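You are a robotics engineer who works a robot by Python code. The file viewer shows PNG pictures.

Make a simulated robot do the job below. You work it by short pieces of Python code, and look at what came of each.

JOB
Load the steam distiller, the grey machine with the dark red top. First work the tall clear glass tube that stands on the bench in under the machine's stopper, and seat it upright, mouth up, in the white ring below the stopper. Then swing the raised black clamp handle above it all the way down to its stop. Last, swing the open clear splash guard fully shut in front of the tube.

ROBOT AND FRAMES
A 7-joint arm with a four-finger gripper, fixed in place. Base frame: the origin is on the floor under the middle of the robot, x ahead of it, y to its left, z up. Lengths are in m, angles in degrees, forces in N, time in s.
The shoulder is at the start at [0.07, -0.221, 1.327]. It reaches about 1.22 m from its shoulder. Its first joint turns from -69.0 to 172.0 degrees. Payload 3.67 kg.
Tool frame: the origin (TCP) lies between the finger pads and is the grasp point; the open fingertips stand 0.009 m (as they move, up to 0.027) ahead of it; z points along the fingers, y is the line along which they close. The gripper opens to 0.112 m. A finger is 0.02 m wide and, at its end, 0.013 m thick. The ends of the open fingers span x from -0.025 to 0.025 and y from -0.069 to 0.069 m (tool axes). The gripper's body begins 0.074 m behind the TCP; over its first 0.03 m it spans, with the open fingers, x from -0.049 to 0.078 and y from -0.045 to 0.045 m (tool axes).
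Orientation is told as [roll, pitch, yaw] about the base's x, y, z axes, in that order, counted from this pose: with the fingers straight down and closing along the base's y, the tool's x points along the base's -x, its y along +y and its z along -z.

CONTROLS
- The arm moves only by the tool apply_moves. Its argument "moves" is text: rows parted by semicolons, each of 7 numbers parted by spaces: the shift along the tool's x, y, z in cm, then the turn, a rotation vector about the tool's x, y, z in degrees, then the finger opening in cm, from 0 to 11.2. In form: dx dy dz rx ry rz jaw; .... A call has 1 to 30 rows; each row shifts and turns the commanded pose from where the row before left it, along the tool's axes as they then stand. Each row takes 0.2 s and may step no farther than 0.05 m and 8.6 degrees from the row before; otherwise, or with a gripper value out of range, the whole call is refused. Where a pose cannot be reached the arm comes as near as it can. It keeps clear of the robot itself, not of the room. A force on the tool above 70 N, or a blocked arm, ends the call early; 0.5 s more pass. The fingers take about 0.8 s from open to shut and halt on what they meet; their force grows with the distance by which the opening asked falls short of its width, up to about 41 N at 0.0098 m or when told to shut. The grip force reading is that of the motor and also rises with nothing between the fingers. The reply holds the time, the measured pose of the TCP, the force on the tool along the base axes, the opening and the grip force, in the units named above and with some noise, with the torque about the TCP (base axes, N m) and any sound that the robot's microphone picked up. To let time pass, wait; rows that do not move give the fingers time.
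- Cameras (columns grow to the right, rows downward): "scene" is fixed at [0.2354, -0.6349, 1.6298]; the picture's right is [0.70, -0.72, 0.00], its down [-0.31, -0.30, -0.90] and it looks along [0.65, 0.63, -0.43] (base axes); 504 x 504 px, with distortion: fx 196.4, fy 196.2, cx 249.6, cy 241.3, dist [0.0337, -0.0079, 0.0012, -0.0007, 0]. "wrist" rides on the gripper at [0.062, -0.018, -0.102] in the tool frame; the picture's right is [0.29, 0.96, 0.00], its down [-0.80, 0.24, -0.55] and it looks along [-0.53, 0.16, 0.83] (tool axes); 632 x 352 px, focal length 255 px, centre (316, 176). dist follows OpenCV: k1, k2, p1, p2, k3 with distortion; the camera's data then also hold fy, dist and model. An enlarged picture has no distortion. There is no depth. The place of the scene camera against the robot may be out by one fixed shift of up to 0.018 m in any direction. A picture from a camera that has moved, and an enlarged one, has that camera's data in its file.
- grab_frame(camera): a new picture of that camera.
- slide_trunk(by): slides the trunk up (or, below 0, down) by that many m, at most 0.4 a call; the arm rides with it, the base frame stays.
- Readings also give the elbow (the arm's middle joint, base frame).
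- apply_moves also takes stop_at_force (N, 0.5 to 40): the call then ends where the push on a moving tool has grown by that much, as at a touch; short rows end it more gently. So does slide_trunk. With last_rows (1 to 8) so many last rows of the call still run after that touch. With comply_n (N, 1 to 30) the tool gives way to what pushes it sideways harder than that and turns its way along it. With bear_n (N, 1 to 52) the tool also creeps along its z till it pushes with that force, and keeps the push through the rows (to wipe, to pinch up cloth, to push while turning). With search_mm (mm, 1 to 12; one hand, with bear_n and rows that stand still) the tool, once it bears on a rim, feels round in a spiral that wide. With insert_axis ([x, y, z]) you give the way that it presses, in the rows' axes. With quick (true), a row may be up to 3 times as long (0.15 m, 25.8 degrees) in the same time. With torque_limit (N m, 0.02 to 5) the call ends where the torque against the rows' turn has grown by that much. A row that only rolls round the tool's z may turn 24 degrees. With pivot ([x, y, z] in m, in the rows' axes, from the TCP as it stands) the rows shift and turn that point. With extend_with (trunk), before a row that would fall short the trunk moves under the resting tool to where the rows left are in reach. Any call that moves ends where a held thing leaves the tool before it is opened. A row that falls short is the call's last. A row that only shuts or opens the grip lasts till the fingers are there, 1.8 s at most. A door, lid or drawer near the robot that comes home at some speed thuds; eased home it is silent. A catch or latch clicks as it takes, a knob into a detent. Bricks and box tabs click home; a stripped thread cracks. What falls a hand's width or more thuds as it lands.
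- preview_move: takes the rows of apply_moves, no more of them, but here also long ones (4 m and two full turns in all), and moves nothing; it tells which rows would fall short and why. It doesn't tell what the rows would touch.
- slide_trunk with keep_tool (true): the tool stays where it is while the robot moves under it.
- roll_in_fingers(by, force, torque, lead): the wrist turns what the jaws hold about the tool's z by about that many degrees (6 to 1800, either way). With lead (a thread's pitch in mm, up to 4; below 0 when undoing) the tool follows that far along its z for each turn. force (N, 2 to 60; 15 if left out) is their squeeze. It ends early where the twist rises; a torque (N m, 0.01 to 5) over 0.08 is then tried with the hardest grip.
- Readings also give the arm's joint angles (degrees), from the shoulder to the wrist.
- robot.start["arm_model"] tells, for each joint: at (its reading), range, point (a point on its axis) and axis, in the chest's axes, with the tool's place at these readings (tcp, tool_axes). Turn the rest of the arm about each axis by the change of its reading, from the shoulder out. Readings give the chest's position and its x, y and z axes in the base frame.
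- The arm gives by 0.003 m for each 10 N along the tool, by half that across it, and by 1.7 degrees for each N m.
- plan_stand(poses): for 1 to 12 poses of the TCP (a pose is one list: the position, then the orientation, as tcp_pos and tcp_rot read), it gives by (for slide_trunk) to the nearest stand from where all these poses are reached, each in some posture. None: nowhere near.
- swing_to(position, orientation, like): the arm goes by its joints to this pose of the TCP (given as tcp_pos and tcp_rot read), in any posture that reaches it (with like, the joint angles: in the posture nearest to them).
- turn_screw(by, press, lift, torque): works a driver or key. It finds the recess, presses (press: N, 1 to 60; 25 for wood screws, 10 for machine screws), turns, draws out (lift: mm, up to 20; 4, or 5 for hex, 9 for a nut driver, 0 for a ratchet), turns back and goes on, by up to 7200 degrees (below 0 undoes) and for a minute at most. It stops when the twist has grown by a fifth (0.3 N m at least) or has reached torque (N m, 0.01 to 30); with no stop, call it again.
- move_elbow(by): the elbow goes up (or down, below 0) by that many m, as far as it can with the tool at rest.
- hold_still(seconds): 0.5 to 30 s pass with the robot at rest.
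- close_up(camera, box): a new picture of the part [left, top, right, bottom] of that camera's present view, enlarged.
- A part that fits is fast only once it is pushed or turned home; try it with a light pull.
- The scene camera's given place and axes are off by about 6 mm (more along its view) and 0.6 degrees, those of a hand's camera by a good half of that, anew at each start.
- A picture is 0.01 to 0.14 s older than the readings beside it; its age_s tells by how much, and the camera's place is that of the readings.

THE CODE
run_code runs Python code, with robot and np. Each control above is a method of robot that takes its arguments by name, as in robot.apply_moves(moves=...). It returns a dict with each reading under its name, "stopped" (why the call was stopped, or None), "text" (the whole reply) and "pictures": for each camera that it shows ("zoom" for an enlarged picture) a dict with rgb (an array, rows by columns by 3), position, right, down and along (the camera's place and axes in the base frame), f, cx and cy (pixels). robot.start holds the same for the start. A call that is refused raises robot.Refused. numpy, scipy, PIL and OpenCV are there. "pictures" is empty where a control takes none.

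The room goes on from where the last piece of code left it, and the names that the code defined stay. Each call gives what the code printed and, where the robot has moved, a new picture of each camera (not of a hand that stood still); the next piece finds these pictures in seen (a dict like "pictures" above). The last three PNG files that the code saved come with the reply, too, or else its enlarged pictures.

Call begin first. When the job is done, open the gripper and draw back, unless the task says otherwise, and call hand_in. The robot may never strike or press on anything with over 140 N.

Request:
begin()

```text
The code runs in /workdir/runs/start0.
t: 0.0
tcp_pos: [0.4896, 0.2242, 1.6616]
tcp_rot: [0.0, 0.0, 0.0]
ft_force: [0.1, 0.4, 0.3]
ft_torque: [0.03, 0.01, -0.01]
width: 0.1123
finger_force: 0.0
joint angles: [156.5, 2.0, 70.8, 77.4, -22.9, -95.8, 66.7]
elbow: [0.2871, -0.2035, 1.8001]
trunk travel left (down, up): [-0.775, 0.065]
chest position: [0.0007, -0.0001, 1.3273]
chest axes: [[1.0, 0.0, -0.0001], [0.0, 1.0, 0.0001], [0.0001, -0.0001, 1.0]]
at 0 s; pictures: scene, wrist
```

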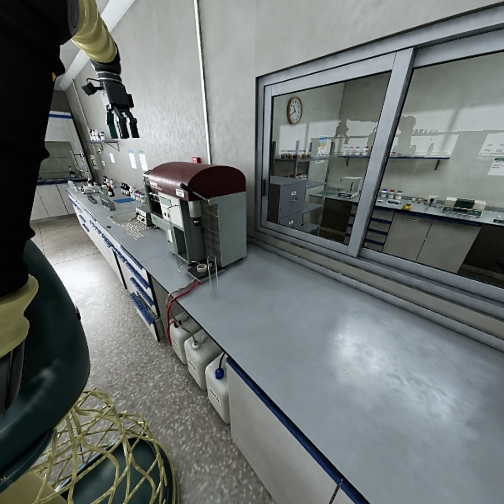

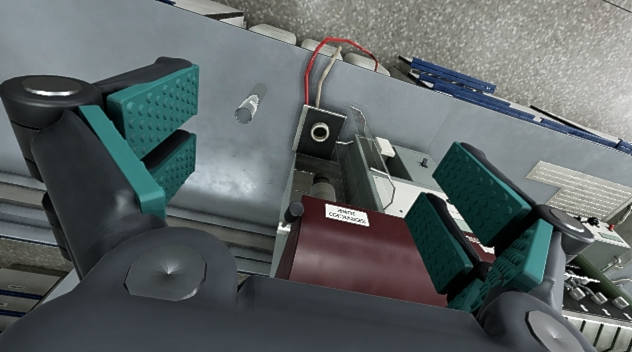

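```python
import numpy as np
from PIL import Image
print(robot.start.keys())
for k,v in robot.start.items():
    if k not in ('pictures',): print(k, v)
for k,p in robot.start['pictures'].items():
    print(k,{a:b for a,b in p.items() if a!='rgb'})
z=robot.close_up(camera='scene', box=[130,145,290,305])
print({a:b for a,b in z['pictures']['zoom'].items() if a!='rgb'}, z['pictures']['zoom']['rgb'].shape)
z2=robot.close_up(camera='wrist', box=[210,50,450,260])
print({a:b for a,b in z2['pictures']['zoom'].items() if a!='rgb'}, z2['pictures']['zoom']['rgb'].shape)
```

```text
dict_keys(['stopped', 'text', 't', 'tcp_pos', 'tcp_rot', 'ft_force', 'ft_torque', 'width', 'finger_force', 'joint angles', 'elbow', 'trunk travel left (down, up)', 'chest position', 'chest axes', 'pictures', 'arm_model'])
stopped None
text t: 0.0
tcp_pos: [0.4896, 0.2242, 1.6616]
tcp_rot: [0.0, 0.0, 0.0]
ft_force: [0.1, 0.4, 0.3]
ft_torque: [0.03, 0.01, -0.01]
width: 0.1123
finger_force: 0.0
joint angles: [156.5, 2.0, 70.8, 77.4, -22.9, -95.8, 66.7]
elbow: [0.2871, -0.2035, 1.8001]
trunk travel left (down, up): [-0.775, 0.065]
chest position: [0.0007, -0.0001, 1.3273]
chest axes: [[1.0, 0.0, -0.0001], [0.0, 1.0, 0.0001], [0.0001, -0.0001, 1.0]]
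t 0.0
tcp_pos [0.4896, 0.2242, 1.6616]
tcp_rot [0.0, 0.0, 0.0]
ft_force [0.1, 0.4, 0.3]
ft_torque [0.03, 0.01, -0.01]
width 0.1123
finger_force 0.0
joint angles [156.5, 2.0, 70.8, 77.4, -22.9, -95.8, 66.7]
elbow [0.2871, -0.2035, 1.8001]
trunk travel left (down, up) [-0.775, 0.065]
chest position [0.0007, -0.0001, 1.3273]
chest axes [[1.0, 0.0, -0.0001], [0.0, 1.0, 0.0001], [0.0001, -0.0001, 1.0]]
arm_model {'at': [156.54, 2.01, 70.84, 77.38, -22.87, -95.85, 66.71], 'range': [[-66.0, 170.0], [-23.0, 147.0], [-147.0, 147.0], [2.0, 144.0], [-164.0, 164.0], [-115.0, 115.0], [-172.0, 172.0]], 'point': [[0.0698, -0.136, 0.0001], [0.0698, -0.2213, 0.0001], [0.1319, -0.2268, 0.1431], [0.2881, -0.205, 0.4732], [0.3603, -0.0735, 0.5224], [0.4888, 0.2247, 0.5558], [0.4888, 0.2247, 0.5008]], 'axis': [[0.0, -1.0, 0.0001], [0.9174, 0.0, -0.3979], [0.3977, -0.035, 0.9168], [-0.862, 0.3281, 0.3864], [0.3936, 0.9136, 0.1023], [0.9184, -0.3957, 0.0002], [0.0004, 0.0003, -1.0]], 'slides': [False, False, False, False, False, False, False], 'tcp': [0.4888, 0.2248, 0.3343], 'tool_axes': [[-1.0, 0.0004, -0.0004], [0.0004, 1.0, 0.0003], [0.0004, 0.0003, -1.0]]}
scene {'position': array([ 0.2354, -0.6349,  1.6298]), 'right': array([ 0.6987, -0.7155,  0.    ]), 'down': array([-0.3056, -0.2984, -0.9042]), 'along': array([ 0.6469,  0.6317, -0.4272]), 'f': 196.4, 'cx': 249.6, 'cy': 241.3, 'fy': 196.2, 'dist': array([ 0.0337, -0.0079,  0.0012, -0.0007,  0.    ]), 'model': 'radial', 'age_s': 0.063}
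wrist {'position': array([0.4281, 0.2056, 1.7643]), 'right': array([-0.2876,  0.9577, -0.    ]), 'down': array([0.797 , 0.2394, 0.5545]), 'along': array([ 0.531 ,  0.1595, -0.8322]), 'f': 254.9, 'cx': 316.0, 'cy': 176.0, 'age_s': 0.019}
{'position': array([ 0.2354, -0.6349,  1.6298]), 'right': array([ 0.6987, -0.7155,  0.    ]), 'down': array([-0.3056, -0.2984, -0.9042]), 'along': array([ 0.6469,  0.6317, -0.4272]), 'f': 621.9, 'cx': 375.1, 'cy': 303.1, 'age_s': 0.063} (504, 504, 3)
{'position': array([0.4281, 0.2056, 1.7643]), 'right': array([-0.2876,  0.9577, -0.    ]), 'down': array([0.797 , 0.2394, 0.5545]), 'along': array([ 0.531 ,  0.1595, -0.8322]), 'f': 427.2, 'cx': 292.5, 'cy': 211.2, 'age_s': 0.019} (352, 632, 3)
at 0 s; pictures: 002_zoom.png, 003_zoom.png
```

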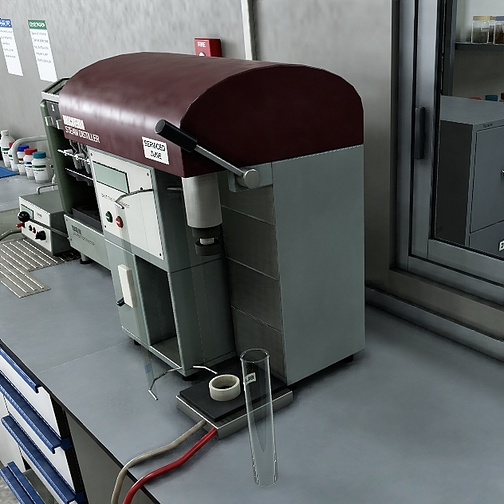

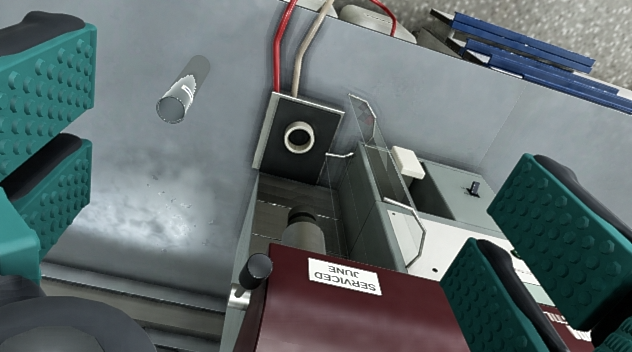

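```python
import numpy as np, cv2
from scipy.spatial.transform import Rotation as Rot
from PIL import Image, ImageDraw
np.set_printoptions(precision=4, suppress=True)
R0=np.diag([-1.,1,-1])
def Rof(rpy): return Rot.from_euler('xyz',rpy,degrees=True).as_matrix()@R0
def rpyof(R): return Rot.from_matrix(R@R0.T).as_euler('xyz',degrees=True)
def ray(p,u,v):
    fy=p.get('fy',p['f'])
    x=(u-p['cx'])/p['f']; y=(v-p['cy'])/fy
    if p.get('dist') is not None:
        K=np.array([[p['f'],0,p['cx']],[0,fy,p['cy']],[0,0,1]])
        x,y=cv2.undistortPoints(np.array([[[u,v]]],float),K,np.array(p['dist'],float))[0,0]
    d=np.array(p['along'])+x*np.array(p['right'])+y*np.array(p['down'])
    return np.array(p['position'],float), d/np.linalg.norm(d)
def proj(p,X):
    X=np.array(X,float)-p['position']
    z=X@p['along']; x=X@p['right']/z; y=X@p['down']/z
    fy=p.get('fy',p['f'])
    if p.get('dist') is not None:
        k1,k2,p1,p2,k3=p['dist']; r2=x*x+y*y; s=1+k1*r2+k2*r2*r2+k3*r2**3
        x,y=x*s+2*p1*x*y+p2*(r2+2*x*x), y*s+p1*(r2+2*y*y)+2*p2*x*y
    return np.array([p['cx']+p['f']*x,p['cy']+fy*y]).T
def tri(*obs):
    A=np.zeros((3,3));b=np.zeros(3);rs=[]
    for p,u,v in obs:
        o,d=ray(p,u,v); M=np.eye(3)-np.outer(d,d); A+=M; b+=M@o; rs.append((o,M))
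    X=np.linalg.solve(A,b)
    return X, np.array([np.linalg.norm(M@(X-o)) for o,M in rs])
def onz(p,u,v,z):
    o,d=ray(p,u,v); return o+d*(z-o[2])/d[2]
def onplane(p,u,v,P,n):
    o,d=ray(p,u,v); return o+d*((np.array(P)-o)@n)/(d@n)
S0=z['pictures']['zoom']; W0=z2['pictures']['zoom']
for n,a,b in [('tube top',(255,356),(171,109)),('ring',(224,382),(299,138)),('knob end',(163,127),(259,266)),('tube bottom',(265,478),(198,65)),('pivot',(250,178),(238,294))]:
    print(n,tri((S0,*a),(W0,*b)))
S1=robot.close_up(camera='scene', box=[160,175,230,245])['pictures']['zoom']
S2=robot.close_up(camera='scene', box=[165,235,235,305])['pictures']['zoom']
W1=robot.close_up(camera='wrist', box=[280,95,420,215])['pictures']['zoom']
```

```text
tube top (array([0.707 , 0.0935, 1.1357]), array([0.0037, 0.0037]))
ring (array([0.7748, 0.3205, 0.9545]), array([0.0058, 0.0058]))
knob end (array([0.6874, 0.2493, 1.4698]), array([0.0044, 0.0044]))
tube bottom (array([0.7036, 0.0909, 0.8963]), array([0.0021, 0.0021]))
pivot (array([0.832 , 0.2504, 1.3667]), array([0.0056, 0.0056]))
at 0 s; pictures: 004_zoom.png, 005_zoom.png, 006_zoom.png
```

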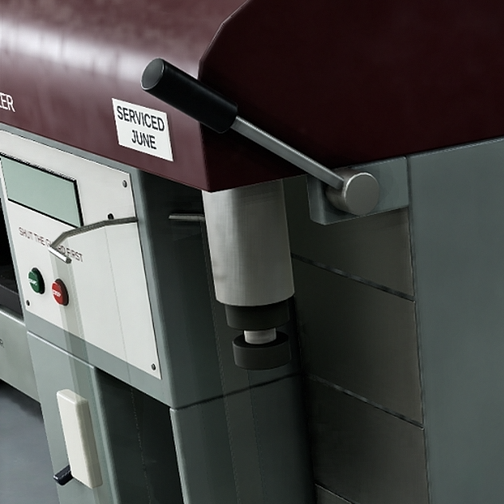

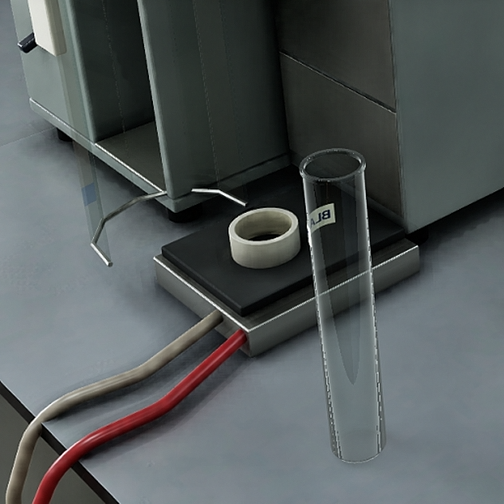

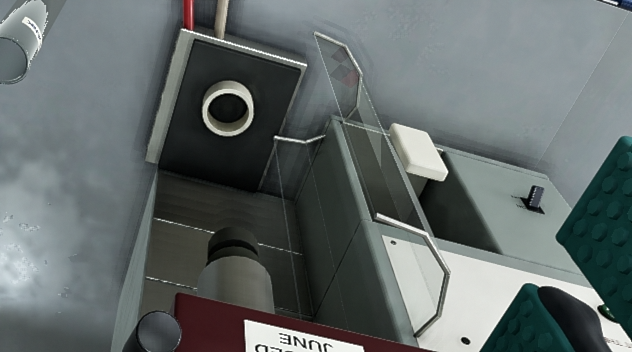

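```python
AM=robot.start['arm_model']
def fk(q,chest=np.array([0.0007,-0.0001,1.3273])):
    R=np.eye(3); t=np.zeros(3); pts=[]
    for i in range(7):
        a=np.array(AM['axis'][i]); a=a/np.linalg.norm(a); p=np.array(AM['point'][i])
        pts.append(R@p+t+chest)
        Ri=Rot.from_rotvec(a*np.radians(q[i]-AM['at'][i])).as_matrix()
        t=R@(p-Ri@p)+t; R=R@Ri
    return R@np.array(AM['tcp'])+t+chest, R@np.array(AM['tool_axes']).T, np.array(pts)
from scipy.optimize import least_squares
lo=np.array(AM['range'])[:,0]; hi=np.array(AM['range'])[:,1]
def ik(P,R,q0,chest=np.array([0.0007,-0.0001,1.3273]),w=1e-4):
    def f(q):
        p,r,_=fk(q,chest)
        return np.r_[(p-P),0.3*Rot.from_matrix(r@R.T).as_rotvec(),w*np.radians(q-q0)*10]
    s=least_squares(f,np.clip(q0,lo+1,hi-1),bounds=(lo,hi))
    return s.x,np.linalg.norm(f(s.x)[:6])
last=robot.start
def cur(): return np.array(last['tcp_pos']),Rof(last['tcp_rot'])
def rows_to(P0,Ra,P1,Rb,jaw,step=0.04,ang=7.5,n=None):
    rv=Rot.from_matrix(Ra.T@Rb).as_rotvec()
    if n is None: n=max(1,int(np.ceil(max(np.linalg.norm(P1-P0)/step,np.degrees(np.linalg.norm(rv))/ang))))
    rows=[];R=Ra.copy();dR=Rot.from_rotvec(rv/n).as_matrix()
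    for i in range(n):
        d=R.T@(P1-P0)/n*100
        rows.append(list(d)+list(np.degrees(rv/n))+[jaw]); R=R@dR
    return rows
def txt(rows): return '; '.join(' '.join('%.4f'%x for x in r) for r in rows)
def Rlevel(yaw=0,pitch=0,camup=True):
    # tool z toward heading yaw, tilted down by pitch
    y,p=np.radians([yaw,pitch]); zz=np.array([np.cos(y)*np.cos(p),np.sin(y)*np.cos(p),-np.sin(p)])
    up=np.array([np.cos(y)*np.sin(p),np.sin(y)*np.sin(p),np.cos(p)])
    xx=up if camup else -up
    return np.c_[xx,np.cross(zz,xx),zz]
P,R=cur()
for cu in (True,False):
    Rb=Rlevel(0,0,cu)
    print(cu,rpyof(Rb))
    print(robot.preview_move(moves=txt(rows_to(P,R,np.array([0.52,0.2,1.25]),Rb,11.2,n=26)))['text'])
    rng=np.random.default_rng(0)
    for k in range(8):
        q,e=ik(np.array([0.705,0.092,1.05]),Rb,rng.uniform(lo,hi))
        if e<1e-3: print(q.round(0),fk(q)[2][3])
```

```text
solution.py:74: UserWarning: Gimbal lock detected. Setting third angle to zero since it is not possible to uniquely determine all angles.
True [180.  90.   0.]
would fall short: row 17, 18, 19, 20, 21, 22, 23, 24, 25, 26 (row 17: the arm would meet the robot's body; short by 0.015 m and 6.0 degrees; another posture of the arm reaches the last pose; with extend_with the robot looks for a place from which the rows are in reach)
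[ 108.   -6.   35.  117. -164. -104.  -29.] [ 0.5682 -0.1434  1.4612]
[ 63.  22.  83. 117. -30.  97.  94.] [ 0.5085 -0.3863  1.0979]
[ 116.  -18.   27.  117. -153.  -99.  -14.] [ 0.5245 -0.0421  1.5104]
[  2.  -9. 147. 117. -54.  43.  37.] [ 0.1172 -0.1179  0.8186]
False [  0. -90.   0.]
every row is in reach
[  11.    3.  137.  117.  -53.   56. -130.] [ 0.1979 -0.2214  0.8219]
[107.  -4.  37. 117.  14. 105. -32.] [ 0.5744 -0.1637  1.4478]
[ 75.  20.  70. 117. -21. 102. -75.] [ 0.5522 -0.3641  1.1882]
[  28.   16.  119.  117.  -47.   74. -114.] [ 0.3284 -0.3343  0.8887]
[ 64.  22.  81. 117. -29.  98. -85.] [ 0.5148 -0.3848  1.1091]
at 0 s; pictures: scene, wrist
```

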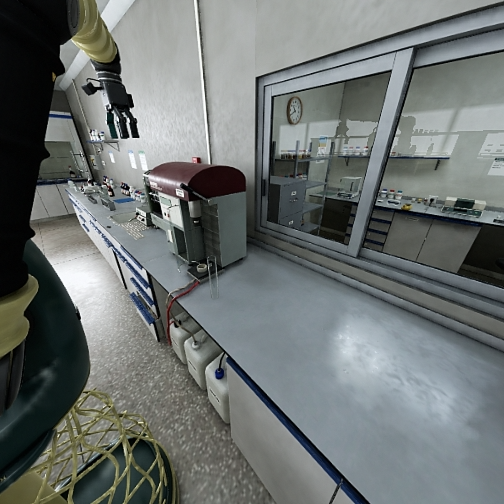

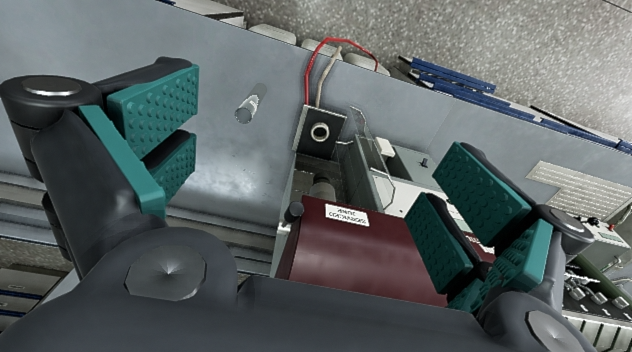

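```python
import warnings; warnings.filterwarnings('ignore')
def show(r):
    print('t',r.get('t'),'stopped',r.get('stopped'),'pos',r['tcp_pos'],'rot',r['tcp_rot'],'F',r['ft_force'],'T',r['ft_torque'],'w',r['width'],'ff',r['finger_force'],'q',r['joint angles'],'elbow',r['elbow'])
    ex=[l for l in r['text'].split('\n') if not l.split(':')[0] in ('t','tcp_pos','tcp_rot','ft_force','ft_torque','width','finger_force','joint angles','elbow','trunk travel left (down, up)','chest position','chest axes')]
    if ex: print('  ',ex)
JAW=11.2
def go(P1,Rb=None,jaw=None,step=0.04,ang=7.5,n=None,check=True,quiet=False,**kw):
    global last,JAW
    if jaw is not None: JAW=jaw
    P,R=cur()
    if Rb is None: Rb=R
    rows=rows_to(P,R,np.array(P1,float),Rb,JAW,step,ang,n)
    assert len(rows)<=30,len(rows)
    if check:
        t=robot.preview_move(moves=txt(rows))['text']
        if 'every row is in reach' not in t:
            print('PREVIEW',t); return None
    last=robot.apply_moves(moves=txt(rows),**kw)
    if not quiet: show(last)
    return last
def grab(c='wrist'): return robot.grab_frame(camera=c)['pictures'][c]
def zoom(c,box): return robot.close_up(camera=c,box=[int(round(b)) for b in box])['pictures']['zoom']
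def zoomat(c,X,half,p=None):
    if p is None: p=grab(c)
    u,v=proj(p,X); H,W=p['rgb'].shape[:2]
    hw=half*W/H
    u=min(max(u,hw),W-hw); v=min(max(v,half),H-half)
    return zoom(c,[u-hw,v-half,u+hw,v+half])
go([0.53,0.2,1.33],Rlevel(10,50,False))
```

```text
t 3.0 stopped None pos [0.5329, 0.1991, 1.331] rot [-0.1, -39.8, 10.3] F [-0.5, 0.3, 0.4] T [0.04, 0.01, -0.02] w 0.1123 ff 0.2 q [154.5, 1.4, 61.8, 123.4, -84.5, -48.3, 106.9] elbow [0.3084, -0.2026, 1.7873]
   ["joints allow a turn about the tool's z of: [70.0, -280.0]"]
at 3 s; pictures: scene, wrist
```

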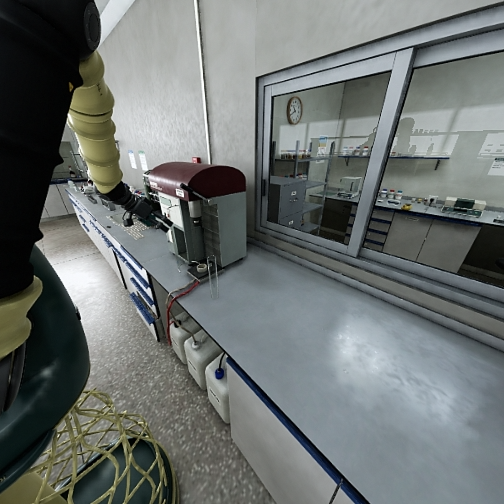

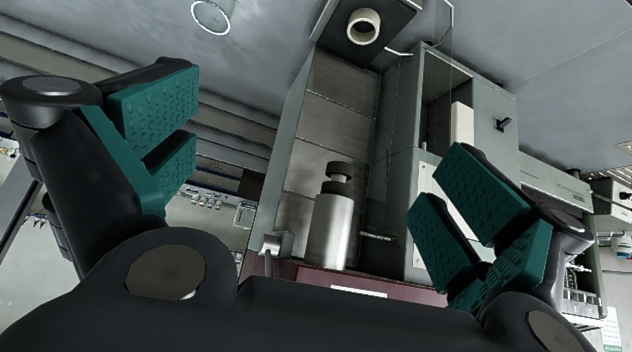

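```python
def upright(p,X=None,f=None,size=(700,700),name=None):
    H,W=p['rgb'].shape[:2]
    o,d=ray(p,W/2,H/2)
    if X is not None:
        d=np.array(X)-o; d/=np.linalg.norm(d)
    r=np.cross(d,[0,0,1]); r/=np.linalg.norm(r); dn=np.cross(d,r)
    if f is None: f=p['f']*1.3
    w,h=size
    q=dict(position=o,right=r,down=dn,along=d,f=f,cx=w/2,cy=h/2)
    uu,vv=np.meshgrid(np.arange(w),np.arange(h))
    D=d+((uu-w/2)/f)[...,None]*r+((vv-h/2)/f)[...,None]*dn
    uv=proj(p,o+D.reshape(-1,3)).reshape(h,w,2).astype(np.float32)
    q['rgb']=cv2.remap(np.ascontiguousarray(p['rgb']),uv[...,0],uv[...,1],cv2.INTER_CUBIC)
    if name: Image.fromarray(q['rgb']).save(name)
    return q
def look(c,X,half,name,p=None,size=(700,600),k=1.5):
    zz=zoomat(c,X,half,p)
    return upright(zz,X,f=zz['f']*k,size=size,name=name)
V1=grab()
A1=look('wrist',[0.775,0.32,1.25],70,'a1.png',V1)
A2=look('wrist',[0.775,0.32,0.96],50,'a2.png',V1)
A3=upright(V1,size=(900,800),f=420,name='a3.png')
```

```text
at 3 s; pictures: a1.png, a2.png, a3.png
```

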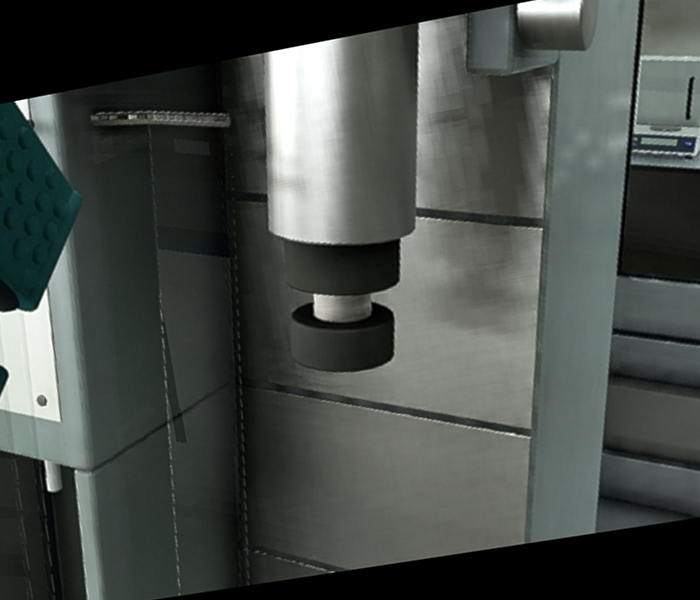

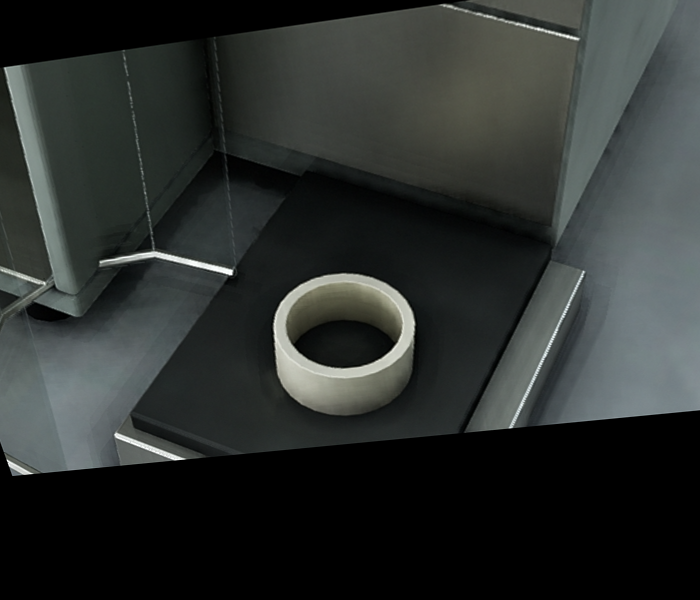

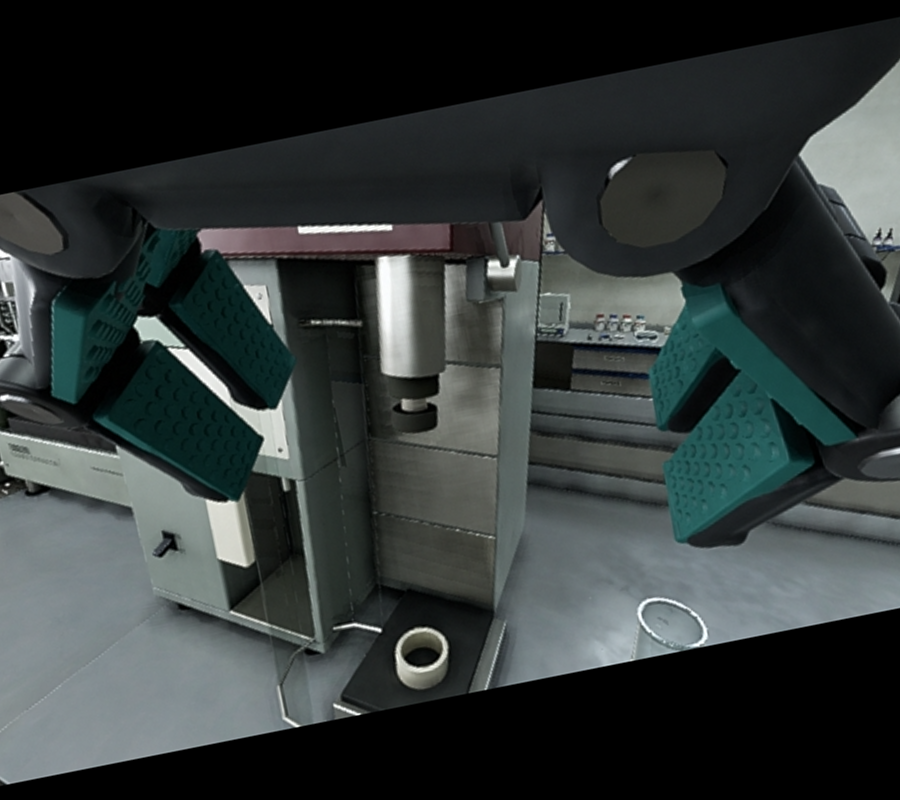

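```python
print(tri((A2,344,320),(W1,228,112)))
go([0.54,0.2,1.08],Rlevel(15,40,False))
V2=grab()
B3=upright(V2,size=(900,800),f=420,name='b3.png')
```

```text
(array([0.7764, 0.3241, 0.9441]), array([0.0006, 0.0006]))
t 5.5 stopped None pos [0.536, 0.2028, 1.0796] rot [0.1, -50.2, 14.7] F [0.7, 0.0, 0.6] T [-0.03, -0.02, 0.04] w 0.1123 ff 0.1 q [126.8, -10.7, 52.1, 129.0, -133.9, -66.5, 143.5] elbow [0.4879, -0.0967, 1.6118]
   ["joints allow a turn about the tool's z of: [90.0, -30.0]"]
at 5 s; pictures: scene, wrist, b3.png
```

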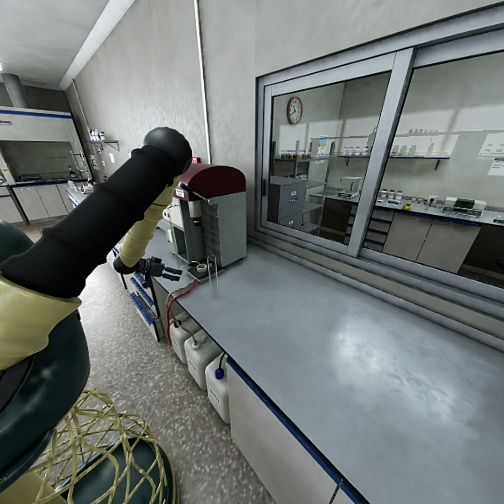

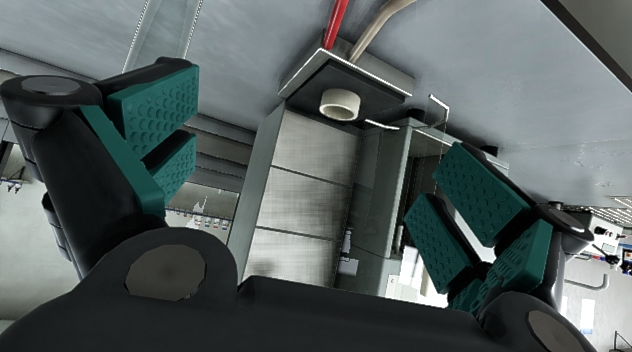

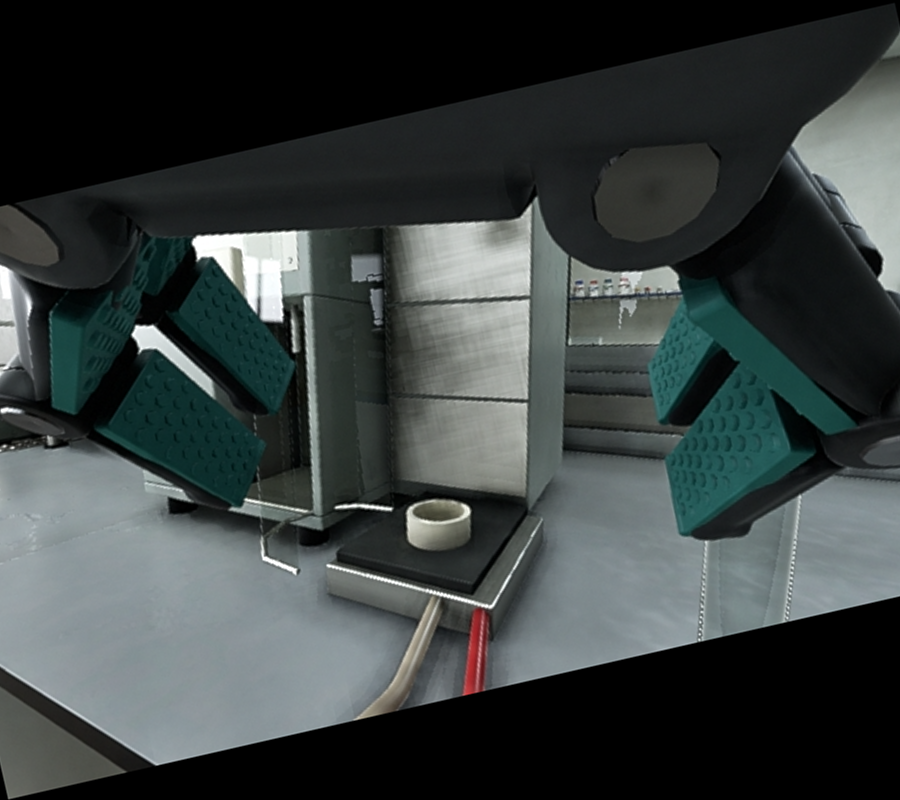

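```python
B1=look('wrist',[0.776,0.324,0.94],35,'b1.png',V2)
B2=look('wrist',[0.68,0.40,0.98],70,'b2.png',V2)
r=robot.hold_still(seconds=0.5); show(r); last=r
```

```text
t 6.0 stopped None pos [0.5363, 0.2027, 1.0794] rot [0.1, -50.1, 14.8] F [0.0, -0.1, 0.0] T [0.01, 0.0, 0.0] w 0.1123 ff 0.0 q [126.8, -10.7, 52.1, 129.0, -133.9, -66.5, 143.5] elbow [0.4879, -0.0967, 1.6118]
   ['mean force: [0.0, 0.0, 0.33]']
at 6 s; pictures: scene, wrist, b1.png, b2.png
```

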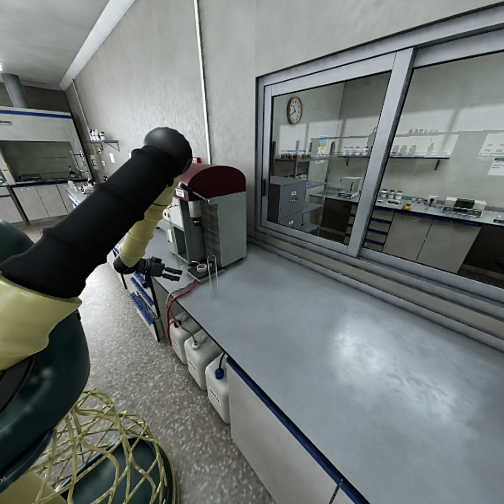

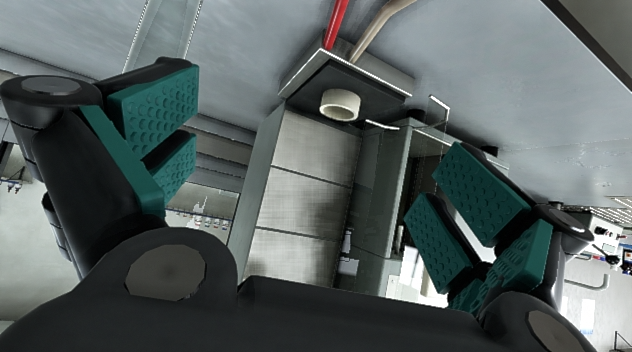

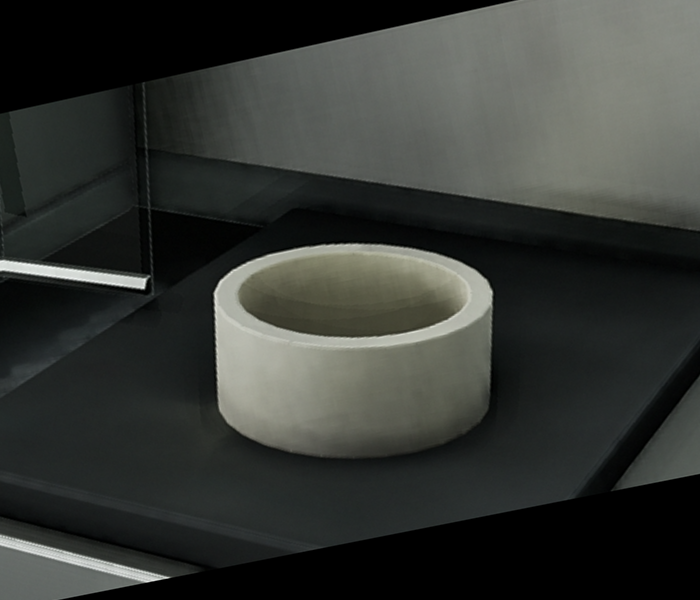

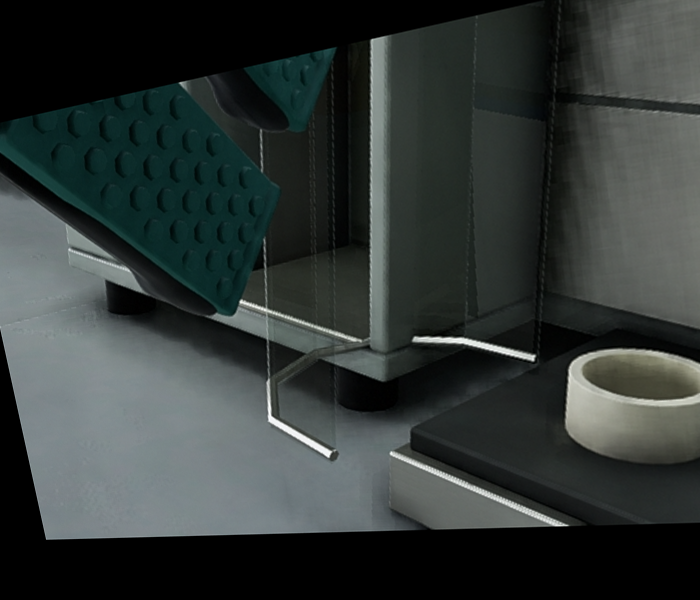

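```python
print('ring',tri((A2,344,320),(W1,228,112),(B1,354,292)))
print('ring',tri((A2,344,320),(B1,354,292)))
print('g inner end',tri((A2,234,272),(W1,275,138),(B2,536,358)))
print('g inner 2',tri((A2,155,254),(W1,304,143),(B2,466,342)))
print('g free end',tri((A3,299,726),(W1,315,33),(B2,335,455)))
print('g free 2',tri((A3,283,718),(W1,347,46),(B2,272,417)))
print('g free 3',tri((A3,281,688),(W1,361,75),(B2,272,383)))
print('top free end',tri((S1,69,262),(W1,415,336)))
print('top 2',tri((S1,50,248),(W1,438,315)))
print('top 3',tri((S1,66,235),(W1,447,272)))
print('tab',tri((S1,76,440),(W1,420,150)))
print('tab',tri((A3,232,520),(W1,420,150)))
print('stopper',tri((A1,343,349),(S1,261,355)))
print('tube top',tri((A3,673,623),(W0,171,109)))
go([0.60,0.20,1.24],Rlevel(40,35,False))
V3=grab()
C3=upright(V3,size=(900,800),f=420,name='c3.png')
```

```text
ring (array([0.7781, 0.3245, 0.9413]), array([0.0008, 0.0009, 0.0005]))
ring (array([0.7799, 0.325 , 0.9403]), array([0.0001, 0.0001]))
g inner end (array([0.8021, 0.3927, 0.922 ]), array([0.0011, 0.0014, 0.001 ]))
g inner 2 (array([0.7976, 0.4314, 0.9216]), array([0.001 , 0.0007, 0.0003]))
g free end (array([0.6639, 0.3993, 0.9232]), array([0.0106, 0.0051, 0.0059]))
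g free 2 (array([0.6668, 0.4339, 0.9226]), array([0.0014, 0.0011, 0.0009]))
g free 3 (array([0.6948, 0.4632, 0.92  ]), array([0.0033, 0.0019, 0.0016]))
top free end (array([0.7295, 0.4695, 1.3107]), array([0.0272, 0.0272]))
top 2 (array([0.7103, 0.4739, 1.3189]), array([0.0183, 0.0183]))
top 3 (array([0.6967, 0.461 , 1.3216]), array([0.0052, 0.0052]))
tab (array([0.6808, 0.4756, 1.1454]), array([0.0047, 0.0047]))
tab (array([0.68  , 0.4765, 1.1411]), array([0.0029, 0.0029]))
stopper (array([0.7837, 0.3278, 1.2293]), array([0.0051, 0.0051]))
tube top (array([0.7072, 0.0916, 1.126 ]), array([0.0014, 0.0014]))
t 7.4 stopped None pos [0.6012, 0.1973, 1.2389] rot [-0.1, -55.0, 40.0] F [0.1, 0.4, 0.1] T [-0.01, -0.03, 0.01] w 0.1123 ff 0.1 q [138.8, 7.3, 51.3, 129.2, -147.3, -38.9, 123.9] elbow [0.429, -0.2586, 1.7052]
   ["joints allow a turn about the tool's z of: [150.0, -320.0]"]
at 7 s; pictures: scene, wrist, c3.png
```

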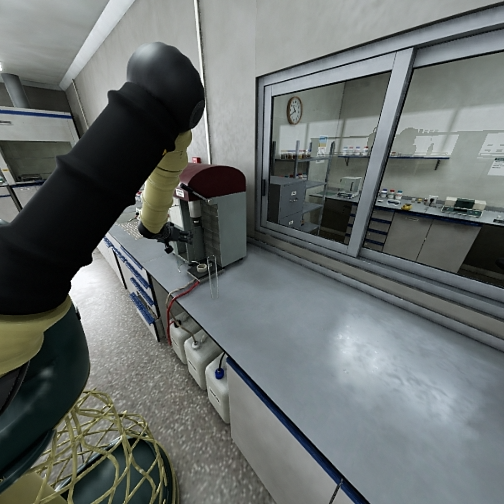

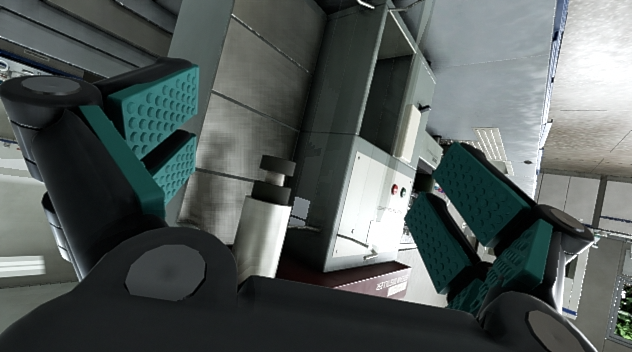

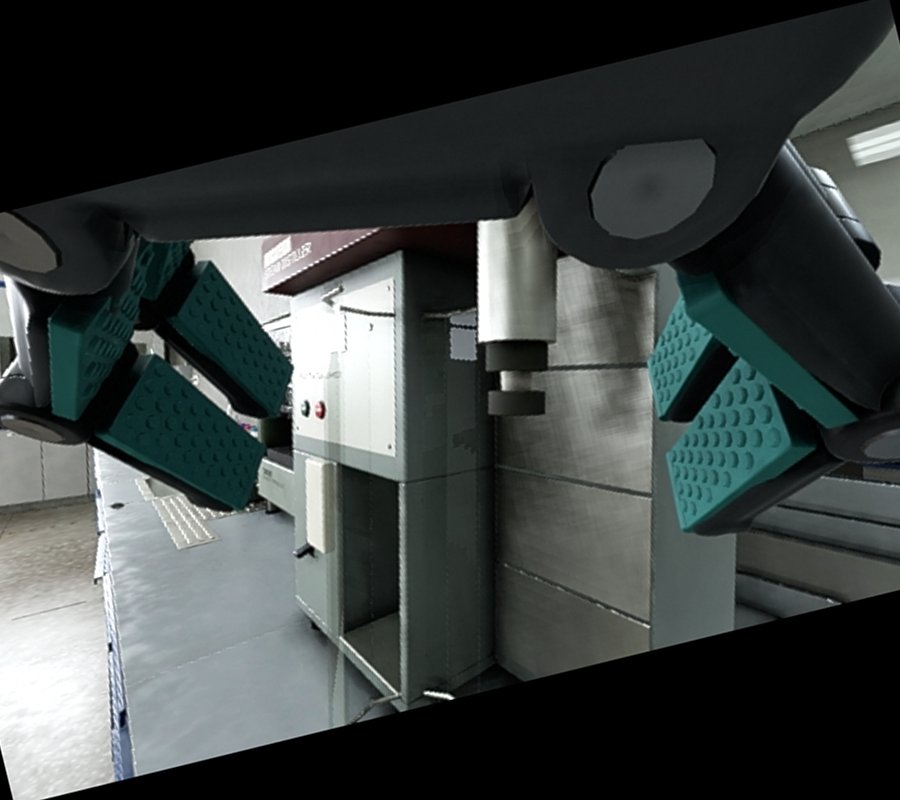

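```python
C1=look('wrist',[0.78,0.325,1.24],45,'c1.png',V3)
C2=look('wrist',[0.68,0.47,1.14],60,'c2.png',V3)
C4=look('wrist',[0.72,0.43,1.31],70,'c4.png',V3)
```

```text
at 7 s; pictures: c1.png, c2.png, c4.png
```

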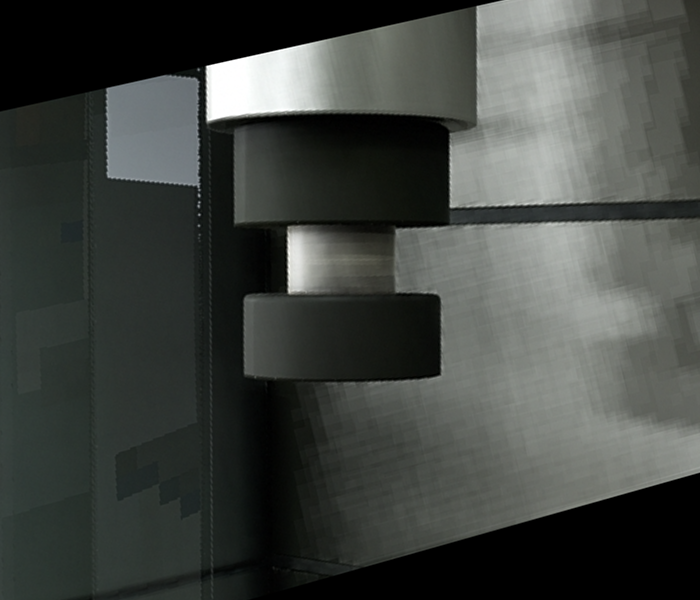

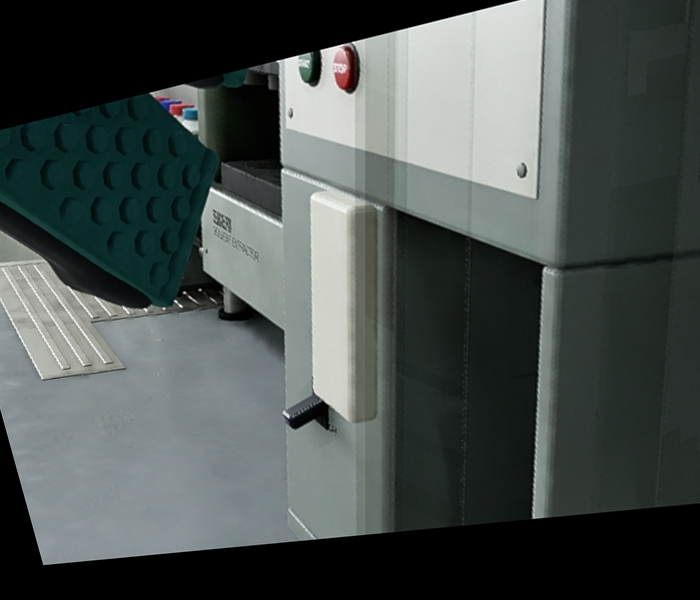

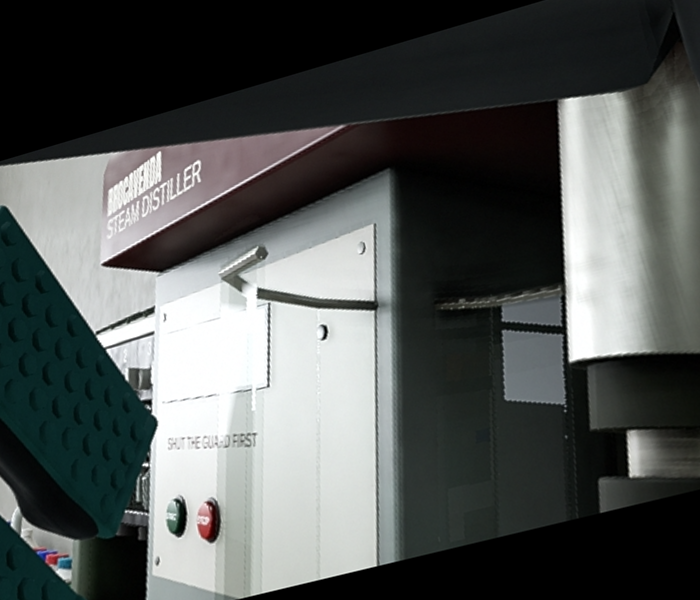

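```python
def size(p,X,px): return px*((np.array(X)-p['position'])@p['along'])/p['f']
RING=np.array([0.779,0.325,0.9405])
print('ring OD',size(B1,RING,277),'ID',size(B1,RING,230), 'h',onplane(B1,354,458,RING-0.026*np.r_[B1['along'][:2],0]/np.linalg.norm(B1['along'][:2]),np.r_[B1['along'][:2],0]))
print('ring OD',size(A2,RING,141),'ID',size(A2,RING,117))
X,e=tri((C1,342,377),(A1,342,354)); print('stopper bottom',X,e,size(C1,X,197))
n=np.r_[C1['along'][:2],0]
for v in (377,294,225,127): print(v,onplane(C1,342,v,RING,n))
print('tab top',tri((C2,342,198),(A3,222,478)))
print('tab bottom',tri((C2,343,408),(A3,236,565)))
print('free top',tri((C4,263,251),(S1,69,262)))
print('free top2',tri((C4,222,272),(S1,50,248)))
print('free top3',tri((C4,255,292),(S1,66,235)))
print('tube',size(A3,[0.7072,0.0916,1.126],70), size(S2,[0.7072,0.0916,1.126],66), size(S2,[0.7072,0.0916,0.9],53))
print('tray corners',tri((B3,491,608),(W1,183,29)),tri((B3,327,566),(W1,307,65)),tri((B3,543,518),(W1,147,163)),tri((B3,543,518),(A2,584,271)))
```

```text
ring OD 0.06102719296744915 ID 0.050672398492827814 h [0.7558 0.3132 0.9129]
ring OD 0.061085295452663696 ID 0.05068779835433797
stopper bottom [0.7794 0.3263 1.2229] [0.0006 0.0006] 0.04478542722909462
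377 [0.7782 0.3259 1.2226]
294 [0.7783 0.3259 1.2414]
225 [0.7783 0.3259 1.257 ]
127 [0.7783 0.3259 1.2791]
tab top (array([0.688 , 0.4889, 1.1768]), array([0.0037, 0.0037]))
tab bottom (array([0.6764, 0.4714, 1.0969]), array([0.0016, 0.0016]))
free top (array([0.6725, 0.4046, 1.3192]), array([0.0038, 0.0038]))
free top2 (array([0.6777, 0.449 , 1.3198]), array([0.0045, 0.0045]))
free top3 (array([0.706 , 0.4795, 1.3188]), array([0.0036, 0.0036]))
tube 0.0507937999615409 0.04555487686235816 0.040188262449785045
tray corners (array([0.7099, 0.248 , 0.9006]), array([0.0014, 0.0014])) (array([0.7094, 0.4036, 0.8999]), array([0.0006, 0.0006])) (array([0.8937, 0.2481, 0.9015]), array([0.0031, 0.0031])) (array([0.8873, 0.245 , 0.9045]), array([0.0012, 0.0012]))
at 7 s; pictures: none, as the robot has not moved
```

```python
q=np.array(last['joint angles']); q[6]-=180
for P_,R_ in [([0.55,0.08,1.25],Rlevel(25,20)),([0.605,0.044,1.04],Rlevel(25,20)),([0.707,0.092,1.0],Rlevel(25,20)),([0.779,0.325,1.08],Rlevel(25,20))]:
    q,e=ik(np.array(P_),R_,q); print(q.round(0),round(e,4),fk(q)[2][3])
go([0.55,0.10,1.27],Rlevel(25,25,False))
rows=[[0,0,0,0,0,-15,11.2]]*12
print(robot.preview_move(moves=txt(rows))['text'])
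```

```text
[ 115.   25.   68.  144. -155.  -80.  -68.] 0.0188 [ 0.5145 -0.4139  1.5212]
[ 129.  -23.   23.  136. -164.  -80.   -4.] 0.0451 [ 0.4596 -0.005   1.5986]
[ 124.  -23.   20.  120. -164.  -69.   -9.] 0.0485 [ 0.484  -0.0065  1.561 ]
[ 123.  -23.   34.   98. -158.  -51.  -26.] 0.0 [0.4806 0.0006 1.5604]
t 9.2 stopped None pos [0.5484, 0.1017, 1.2718] rot [0.8, -65.3, 24.1] F [-0.1, 0.1, 0.4] T [0.0, 0.01, 0.0] w 0.1123 ff 0.0 q [142.5, 12.2, 52.6, 143.7, -148.1, -63.2, 135.7] elbow [0.3989, -0.3013, 1.7235]
   ["joints allow a turn about the tool's z of: [110.0, -350.0]"]
every row is in reach
at 9 s; pictures: scene, wrist
```

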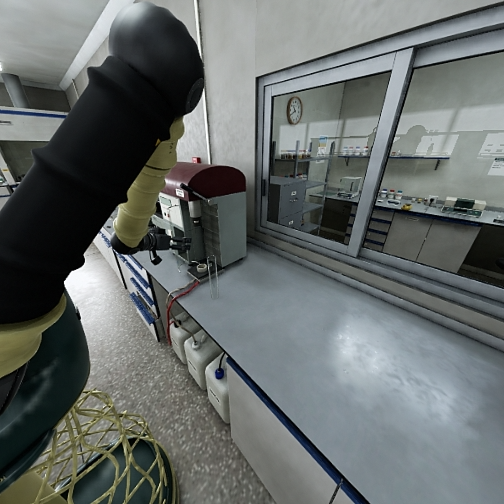

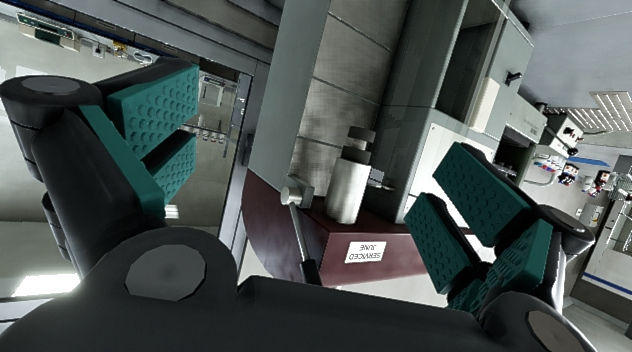

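```python
V4=grab()
D1=look('wrist',[0.76,0.25,1.40],75,'d1.png',V4,k=1.2)
print(last['chest position'])
CH=np.array(last['chest position'])
path=[([0.58,0.05,1.25],Rlevel(25,20)),([0.605,0.044,1.04],Rlevel(25,20)),([0.707,0.092,1.0],Rlevel(25,20)),([0.68,0.2,1.08],Rlevel(25,20)),([0.779,0.325,1.08],Rlevel(25,20))]
for q0 in ([63,22,83,117,-30,70,94],[90,20,60,117,-10,70,110],[40,20,100,117,-50,60,94],[110,10,45,120,10,70,150]):
    q=np.array(q0,float); print()
    for P_,R_ in path:
        q,e=ik(np.array(P_),R_,q,CH); print(q.round(0),round(e,4),fk(q,CH)[2][3])
```

```text
[-0.0006, -0.0011, 1.3269]

[ 75.  35. 104. 144.  19.  87.  75.] 0.0089 [ 0.5035 -0.4913  1.2231]
[ 59.  39.  90. 136.  -9.  73.  80.] 0.0 [ 0.4329 -0.525   1.1081]
[ 60.  33.  91. 120.  -7.  64.  81.] 0.0 [ 0.466  -0.4738  1.101 ]
[ 65.  20.  93. 120.  -1.  76.  78.] 0.0 [ 0.5232 -0.3666  1.1152]
[68.  6. 94. 97.  2. 68. 76.] 0.0 [ 0.5518 -0.2422  1.131 ]

[ 99.  36.  81. 144.  21.  80.  95.] 0.0089 [ 0.507  -0.4976  1.3929]
[ 81.  36.  67. 136.  -8.  76. 100.] 0.0 [ 0.5041 -0.4986  1.2474]
[ 81.  30.  68. 120.  -7.  66. 102.] 0.0 [ 0.5298 -0.4494  1.237 ]
[ 84.  18.  74. 120.   4.  76.  98.] 0.0 [ 0.5714 -0.3491  1.2681]
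[84.  5. 77. 97.  9. 66. 95.] 0.0 [ 0.5869 -0.2315  1.2663]

[ 62.  31. 116. 144.  16.  91.  63.] 0.0089 [ 0.4865 -0.4616  1.126 ]
[ 46.  38. 103. 136.  -9.  71.  68.] 0.0 [ 0.3822 -0.5167  1.0318]
[ 48.  32. 104. 120.  -7.  63.  69.] 0.0 [ 0.4192 -0.4644  1.0259]
[ 53.  18. 104. 120.  -4.  76.  65.] 0.0 [ 0.4788 -0.3531  1.0322]
[ 58.   5. 105.  97.  -2.  68.  65.] 0.0 [ 0.5157 -0.2284  1.0581]

[130.  24.  53. 144.  20.  69. 124.] 0.0089 [ 0.457  -0.4107  1.6201]
[106.  19.  41. 136.  -5.  80. 130.] 0.0 [ 0.5559 -0.3708  1.4405]
[103.  15.  42. 120.  -4.  69. 131.] 0.0 [ 0.5709 -0.3324  1.416 ]
[108.   6.  52. 120.  10.  72. 127.] 0.0 [ 0.5714 -0.2488  1.4641]
[105.  -4.  55.  97.  17.  61. 122.] 0.0 [ 0.5741 -0.1533  1.4369]
at 9 s; pictures: d1.png
```

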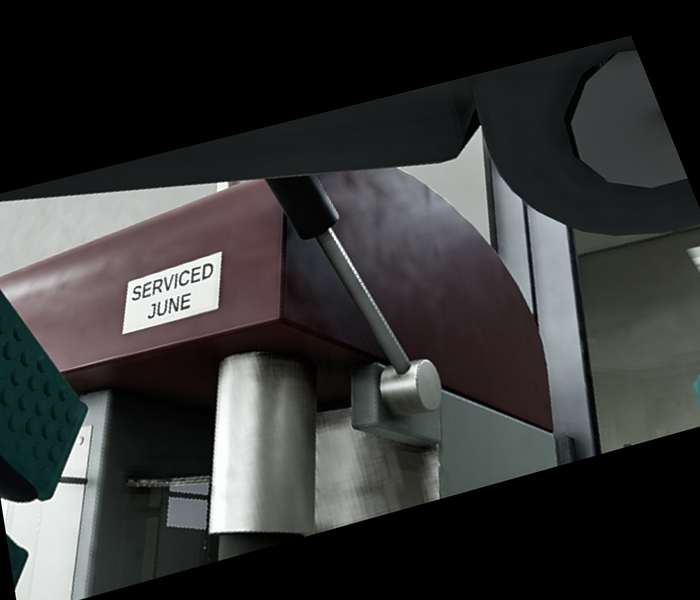

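```python
q0=np.array(last['joint angles'])
Pt=np.array([0.55,0.12,1.2]); Rt=Rlevel(25,30)
q1,e=ik(Pt,Rt,np.array([80,30,80,135,5,70,90.]),CH); print(q1,e,rpyof(Rt))
for s in np.linspace(0,1,11):
    p,r,pts=fk(q0+(q1-q0)*s,CH); print(round(s,1),p,r[:,2],pts[3],pts[5])
```

```text
[ 89.1427  24.7903  88.1808 141.1226  27.8344  90.7926  91.3492] 3.3251258768162585e-06 [   0.   60. -155.]
0.0 [0.5483 0.1017 1.2716] [ 0.8237  0.3834 -0.4177] [ 0.3999 -0.3039  1.7216] [0.3659 0.0167 1.3642]
0.1 [0.4844 0.1116 1.1914] [ 0.5508  0.3891 -0.7384] [ 0.4327 -0.3139  1.6893] [0.3624 0.0254 1.355 ]
0.2 [0.3985 0.1349 1.1549] [ 0.1765  0.4612 -0.8696] [ 0.4622 -0.324   1.6541] [0.3595 0.0327 1.3475]
0.3 [0.3189 0.17   1.1673] [-0.1731  0.5931 -0.7863] [ 0.4881 -0.3341  1.6165] [0.3573 0.0387 1.3414]
0.4 [0.272  0.2103 1.2178] [-0.3796  0.7543 -0.5356] [ 0.5101 -0.3444  1.5769] [0.3562 0.0432 1.3364]
0.5 [0.2731 0.2457 1.2833] [-0.3751  0.9002 -0.2212] [ 0.5282 -0.3547  1.5356] [0.3562 0.0463 1.3322]
0.6 [0.3206 0.2661 1.336 ] [-0.1668  0.9854  0.034 ] [ 0.5423 -0.3651  1.4931] [0.3576 0.0479 1.3284]
0.7 [0.3972 0.2643 1.3544] [0.1666 0.9769 0.1337] [ 0.5521 -0.3756  1.4497] [0.3603 0.0479 1.3247]
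0.8 [0.4763 0.2374 1.3304] [0.5052 0.8619 0.0433] [ 0.5578 -0.3861  1.4059] [0.3644 0.0465 1.3207]
0.9 [0.5323 0.1873 1.2721] [ 0.7339  0.6494 -0.1991] [ 0.5592 -0.3967  1.362 ] [0.3697 0.0435 1.3162]
1.0 [0.55 0.12 1.2 ] [ 0.7849  0.366  -0.5   ] [ 0.5565 -0.4073  1.3187] [0.3761 0.0389 1.3107]
at 9 s; pictures: none, as the robot has not moved
```

```python
try:
    last=robot.swing_to(position=list(Pt),orientation=list(rpyof(Rt)),like=list(q1)); show(last)
except robot.Refused as ex: print('refused',ex)
```

```text
t 15.8 stopped None pos [0.5499, 0.1193, 1.2007] rot [-0.3, 60.0, -155.1] F [-0.8, 0.3, 0.8] T [-0.01, -0.01, 0.0] w 0.1123 ff 0.0 q [89.3, 24.9, 88.9, 141.3, 28.5, 90.9, 91.1] elbow [0.5599, -0.4062, 1.3155]
at 16 s; pictures: scene, wrist
```

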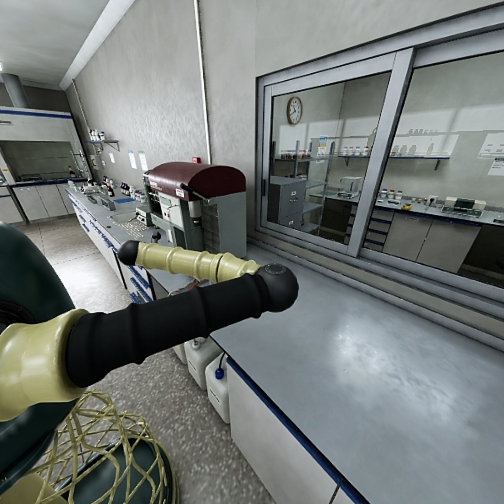

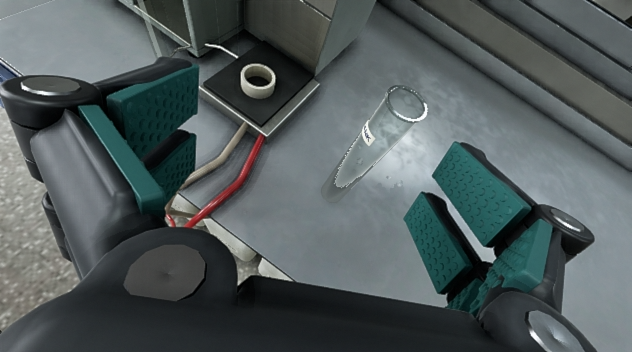

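```python
V5=grab()
E1=look('wrist',[0.707,0.092,1.126],35,'e1.png',V5,k=1.2,size=(600,500))
E2=look('wrist',[0.707,0.092,0.885],35,'e2.png',V5,k=1.2,size=(600,500))
E3=look('wrist',RING,35,'e3.png',V5,k=1.2,size=(600,500))
```

```text
at 16 s; pictures: e1.png, e2.png, e3.png
```

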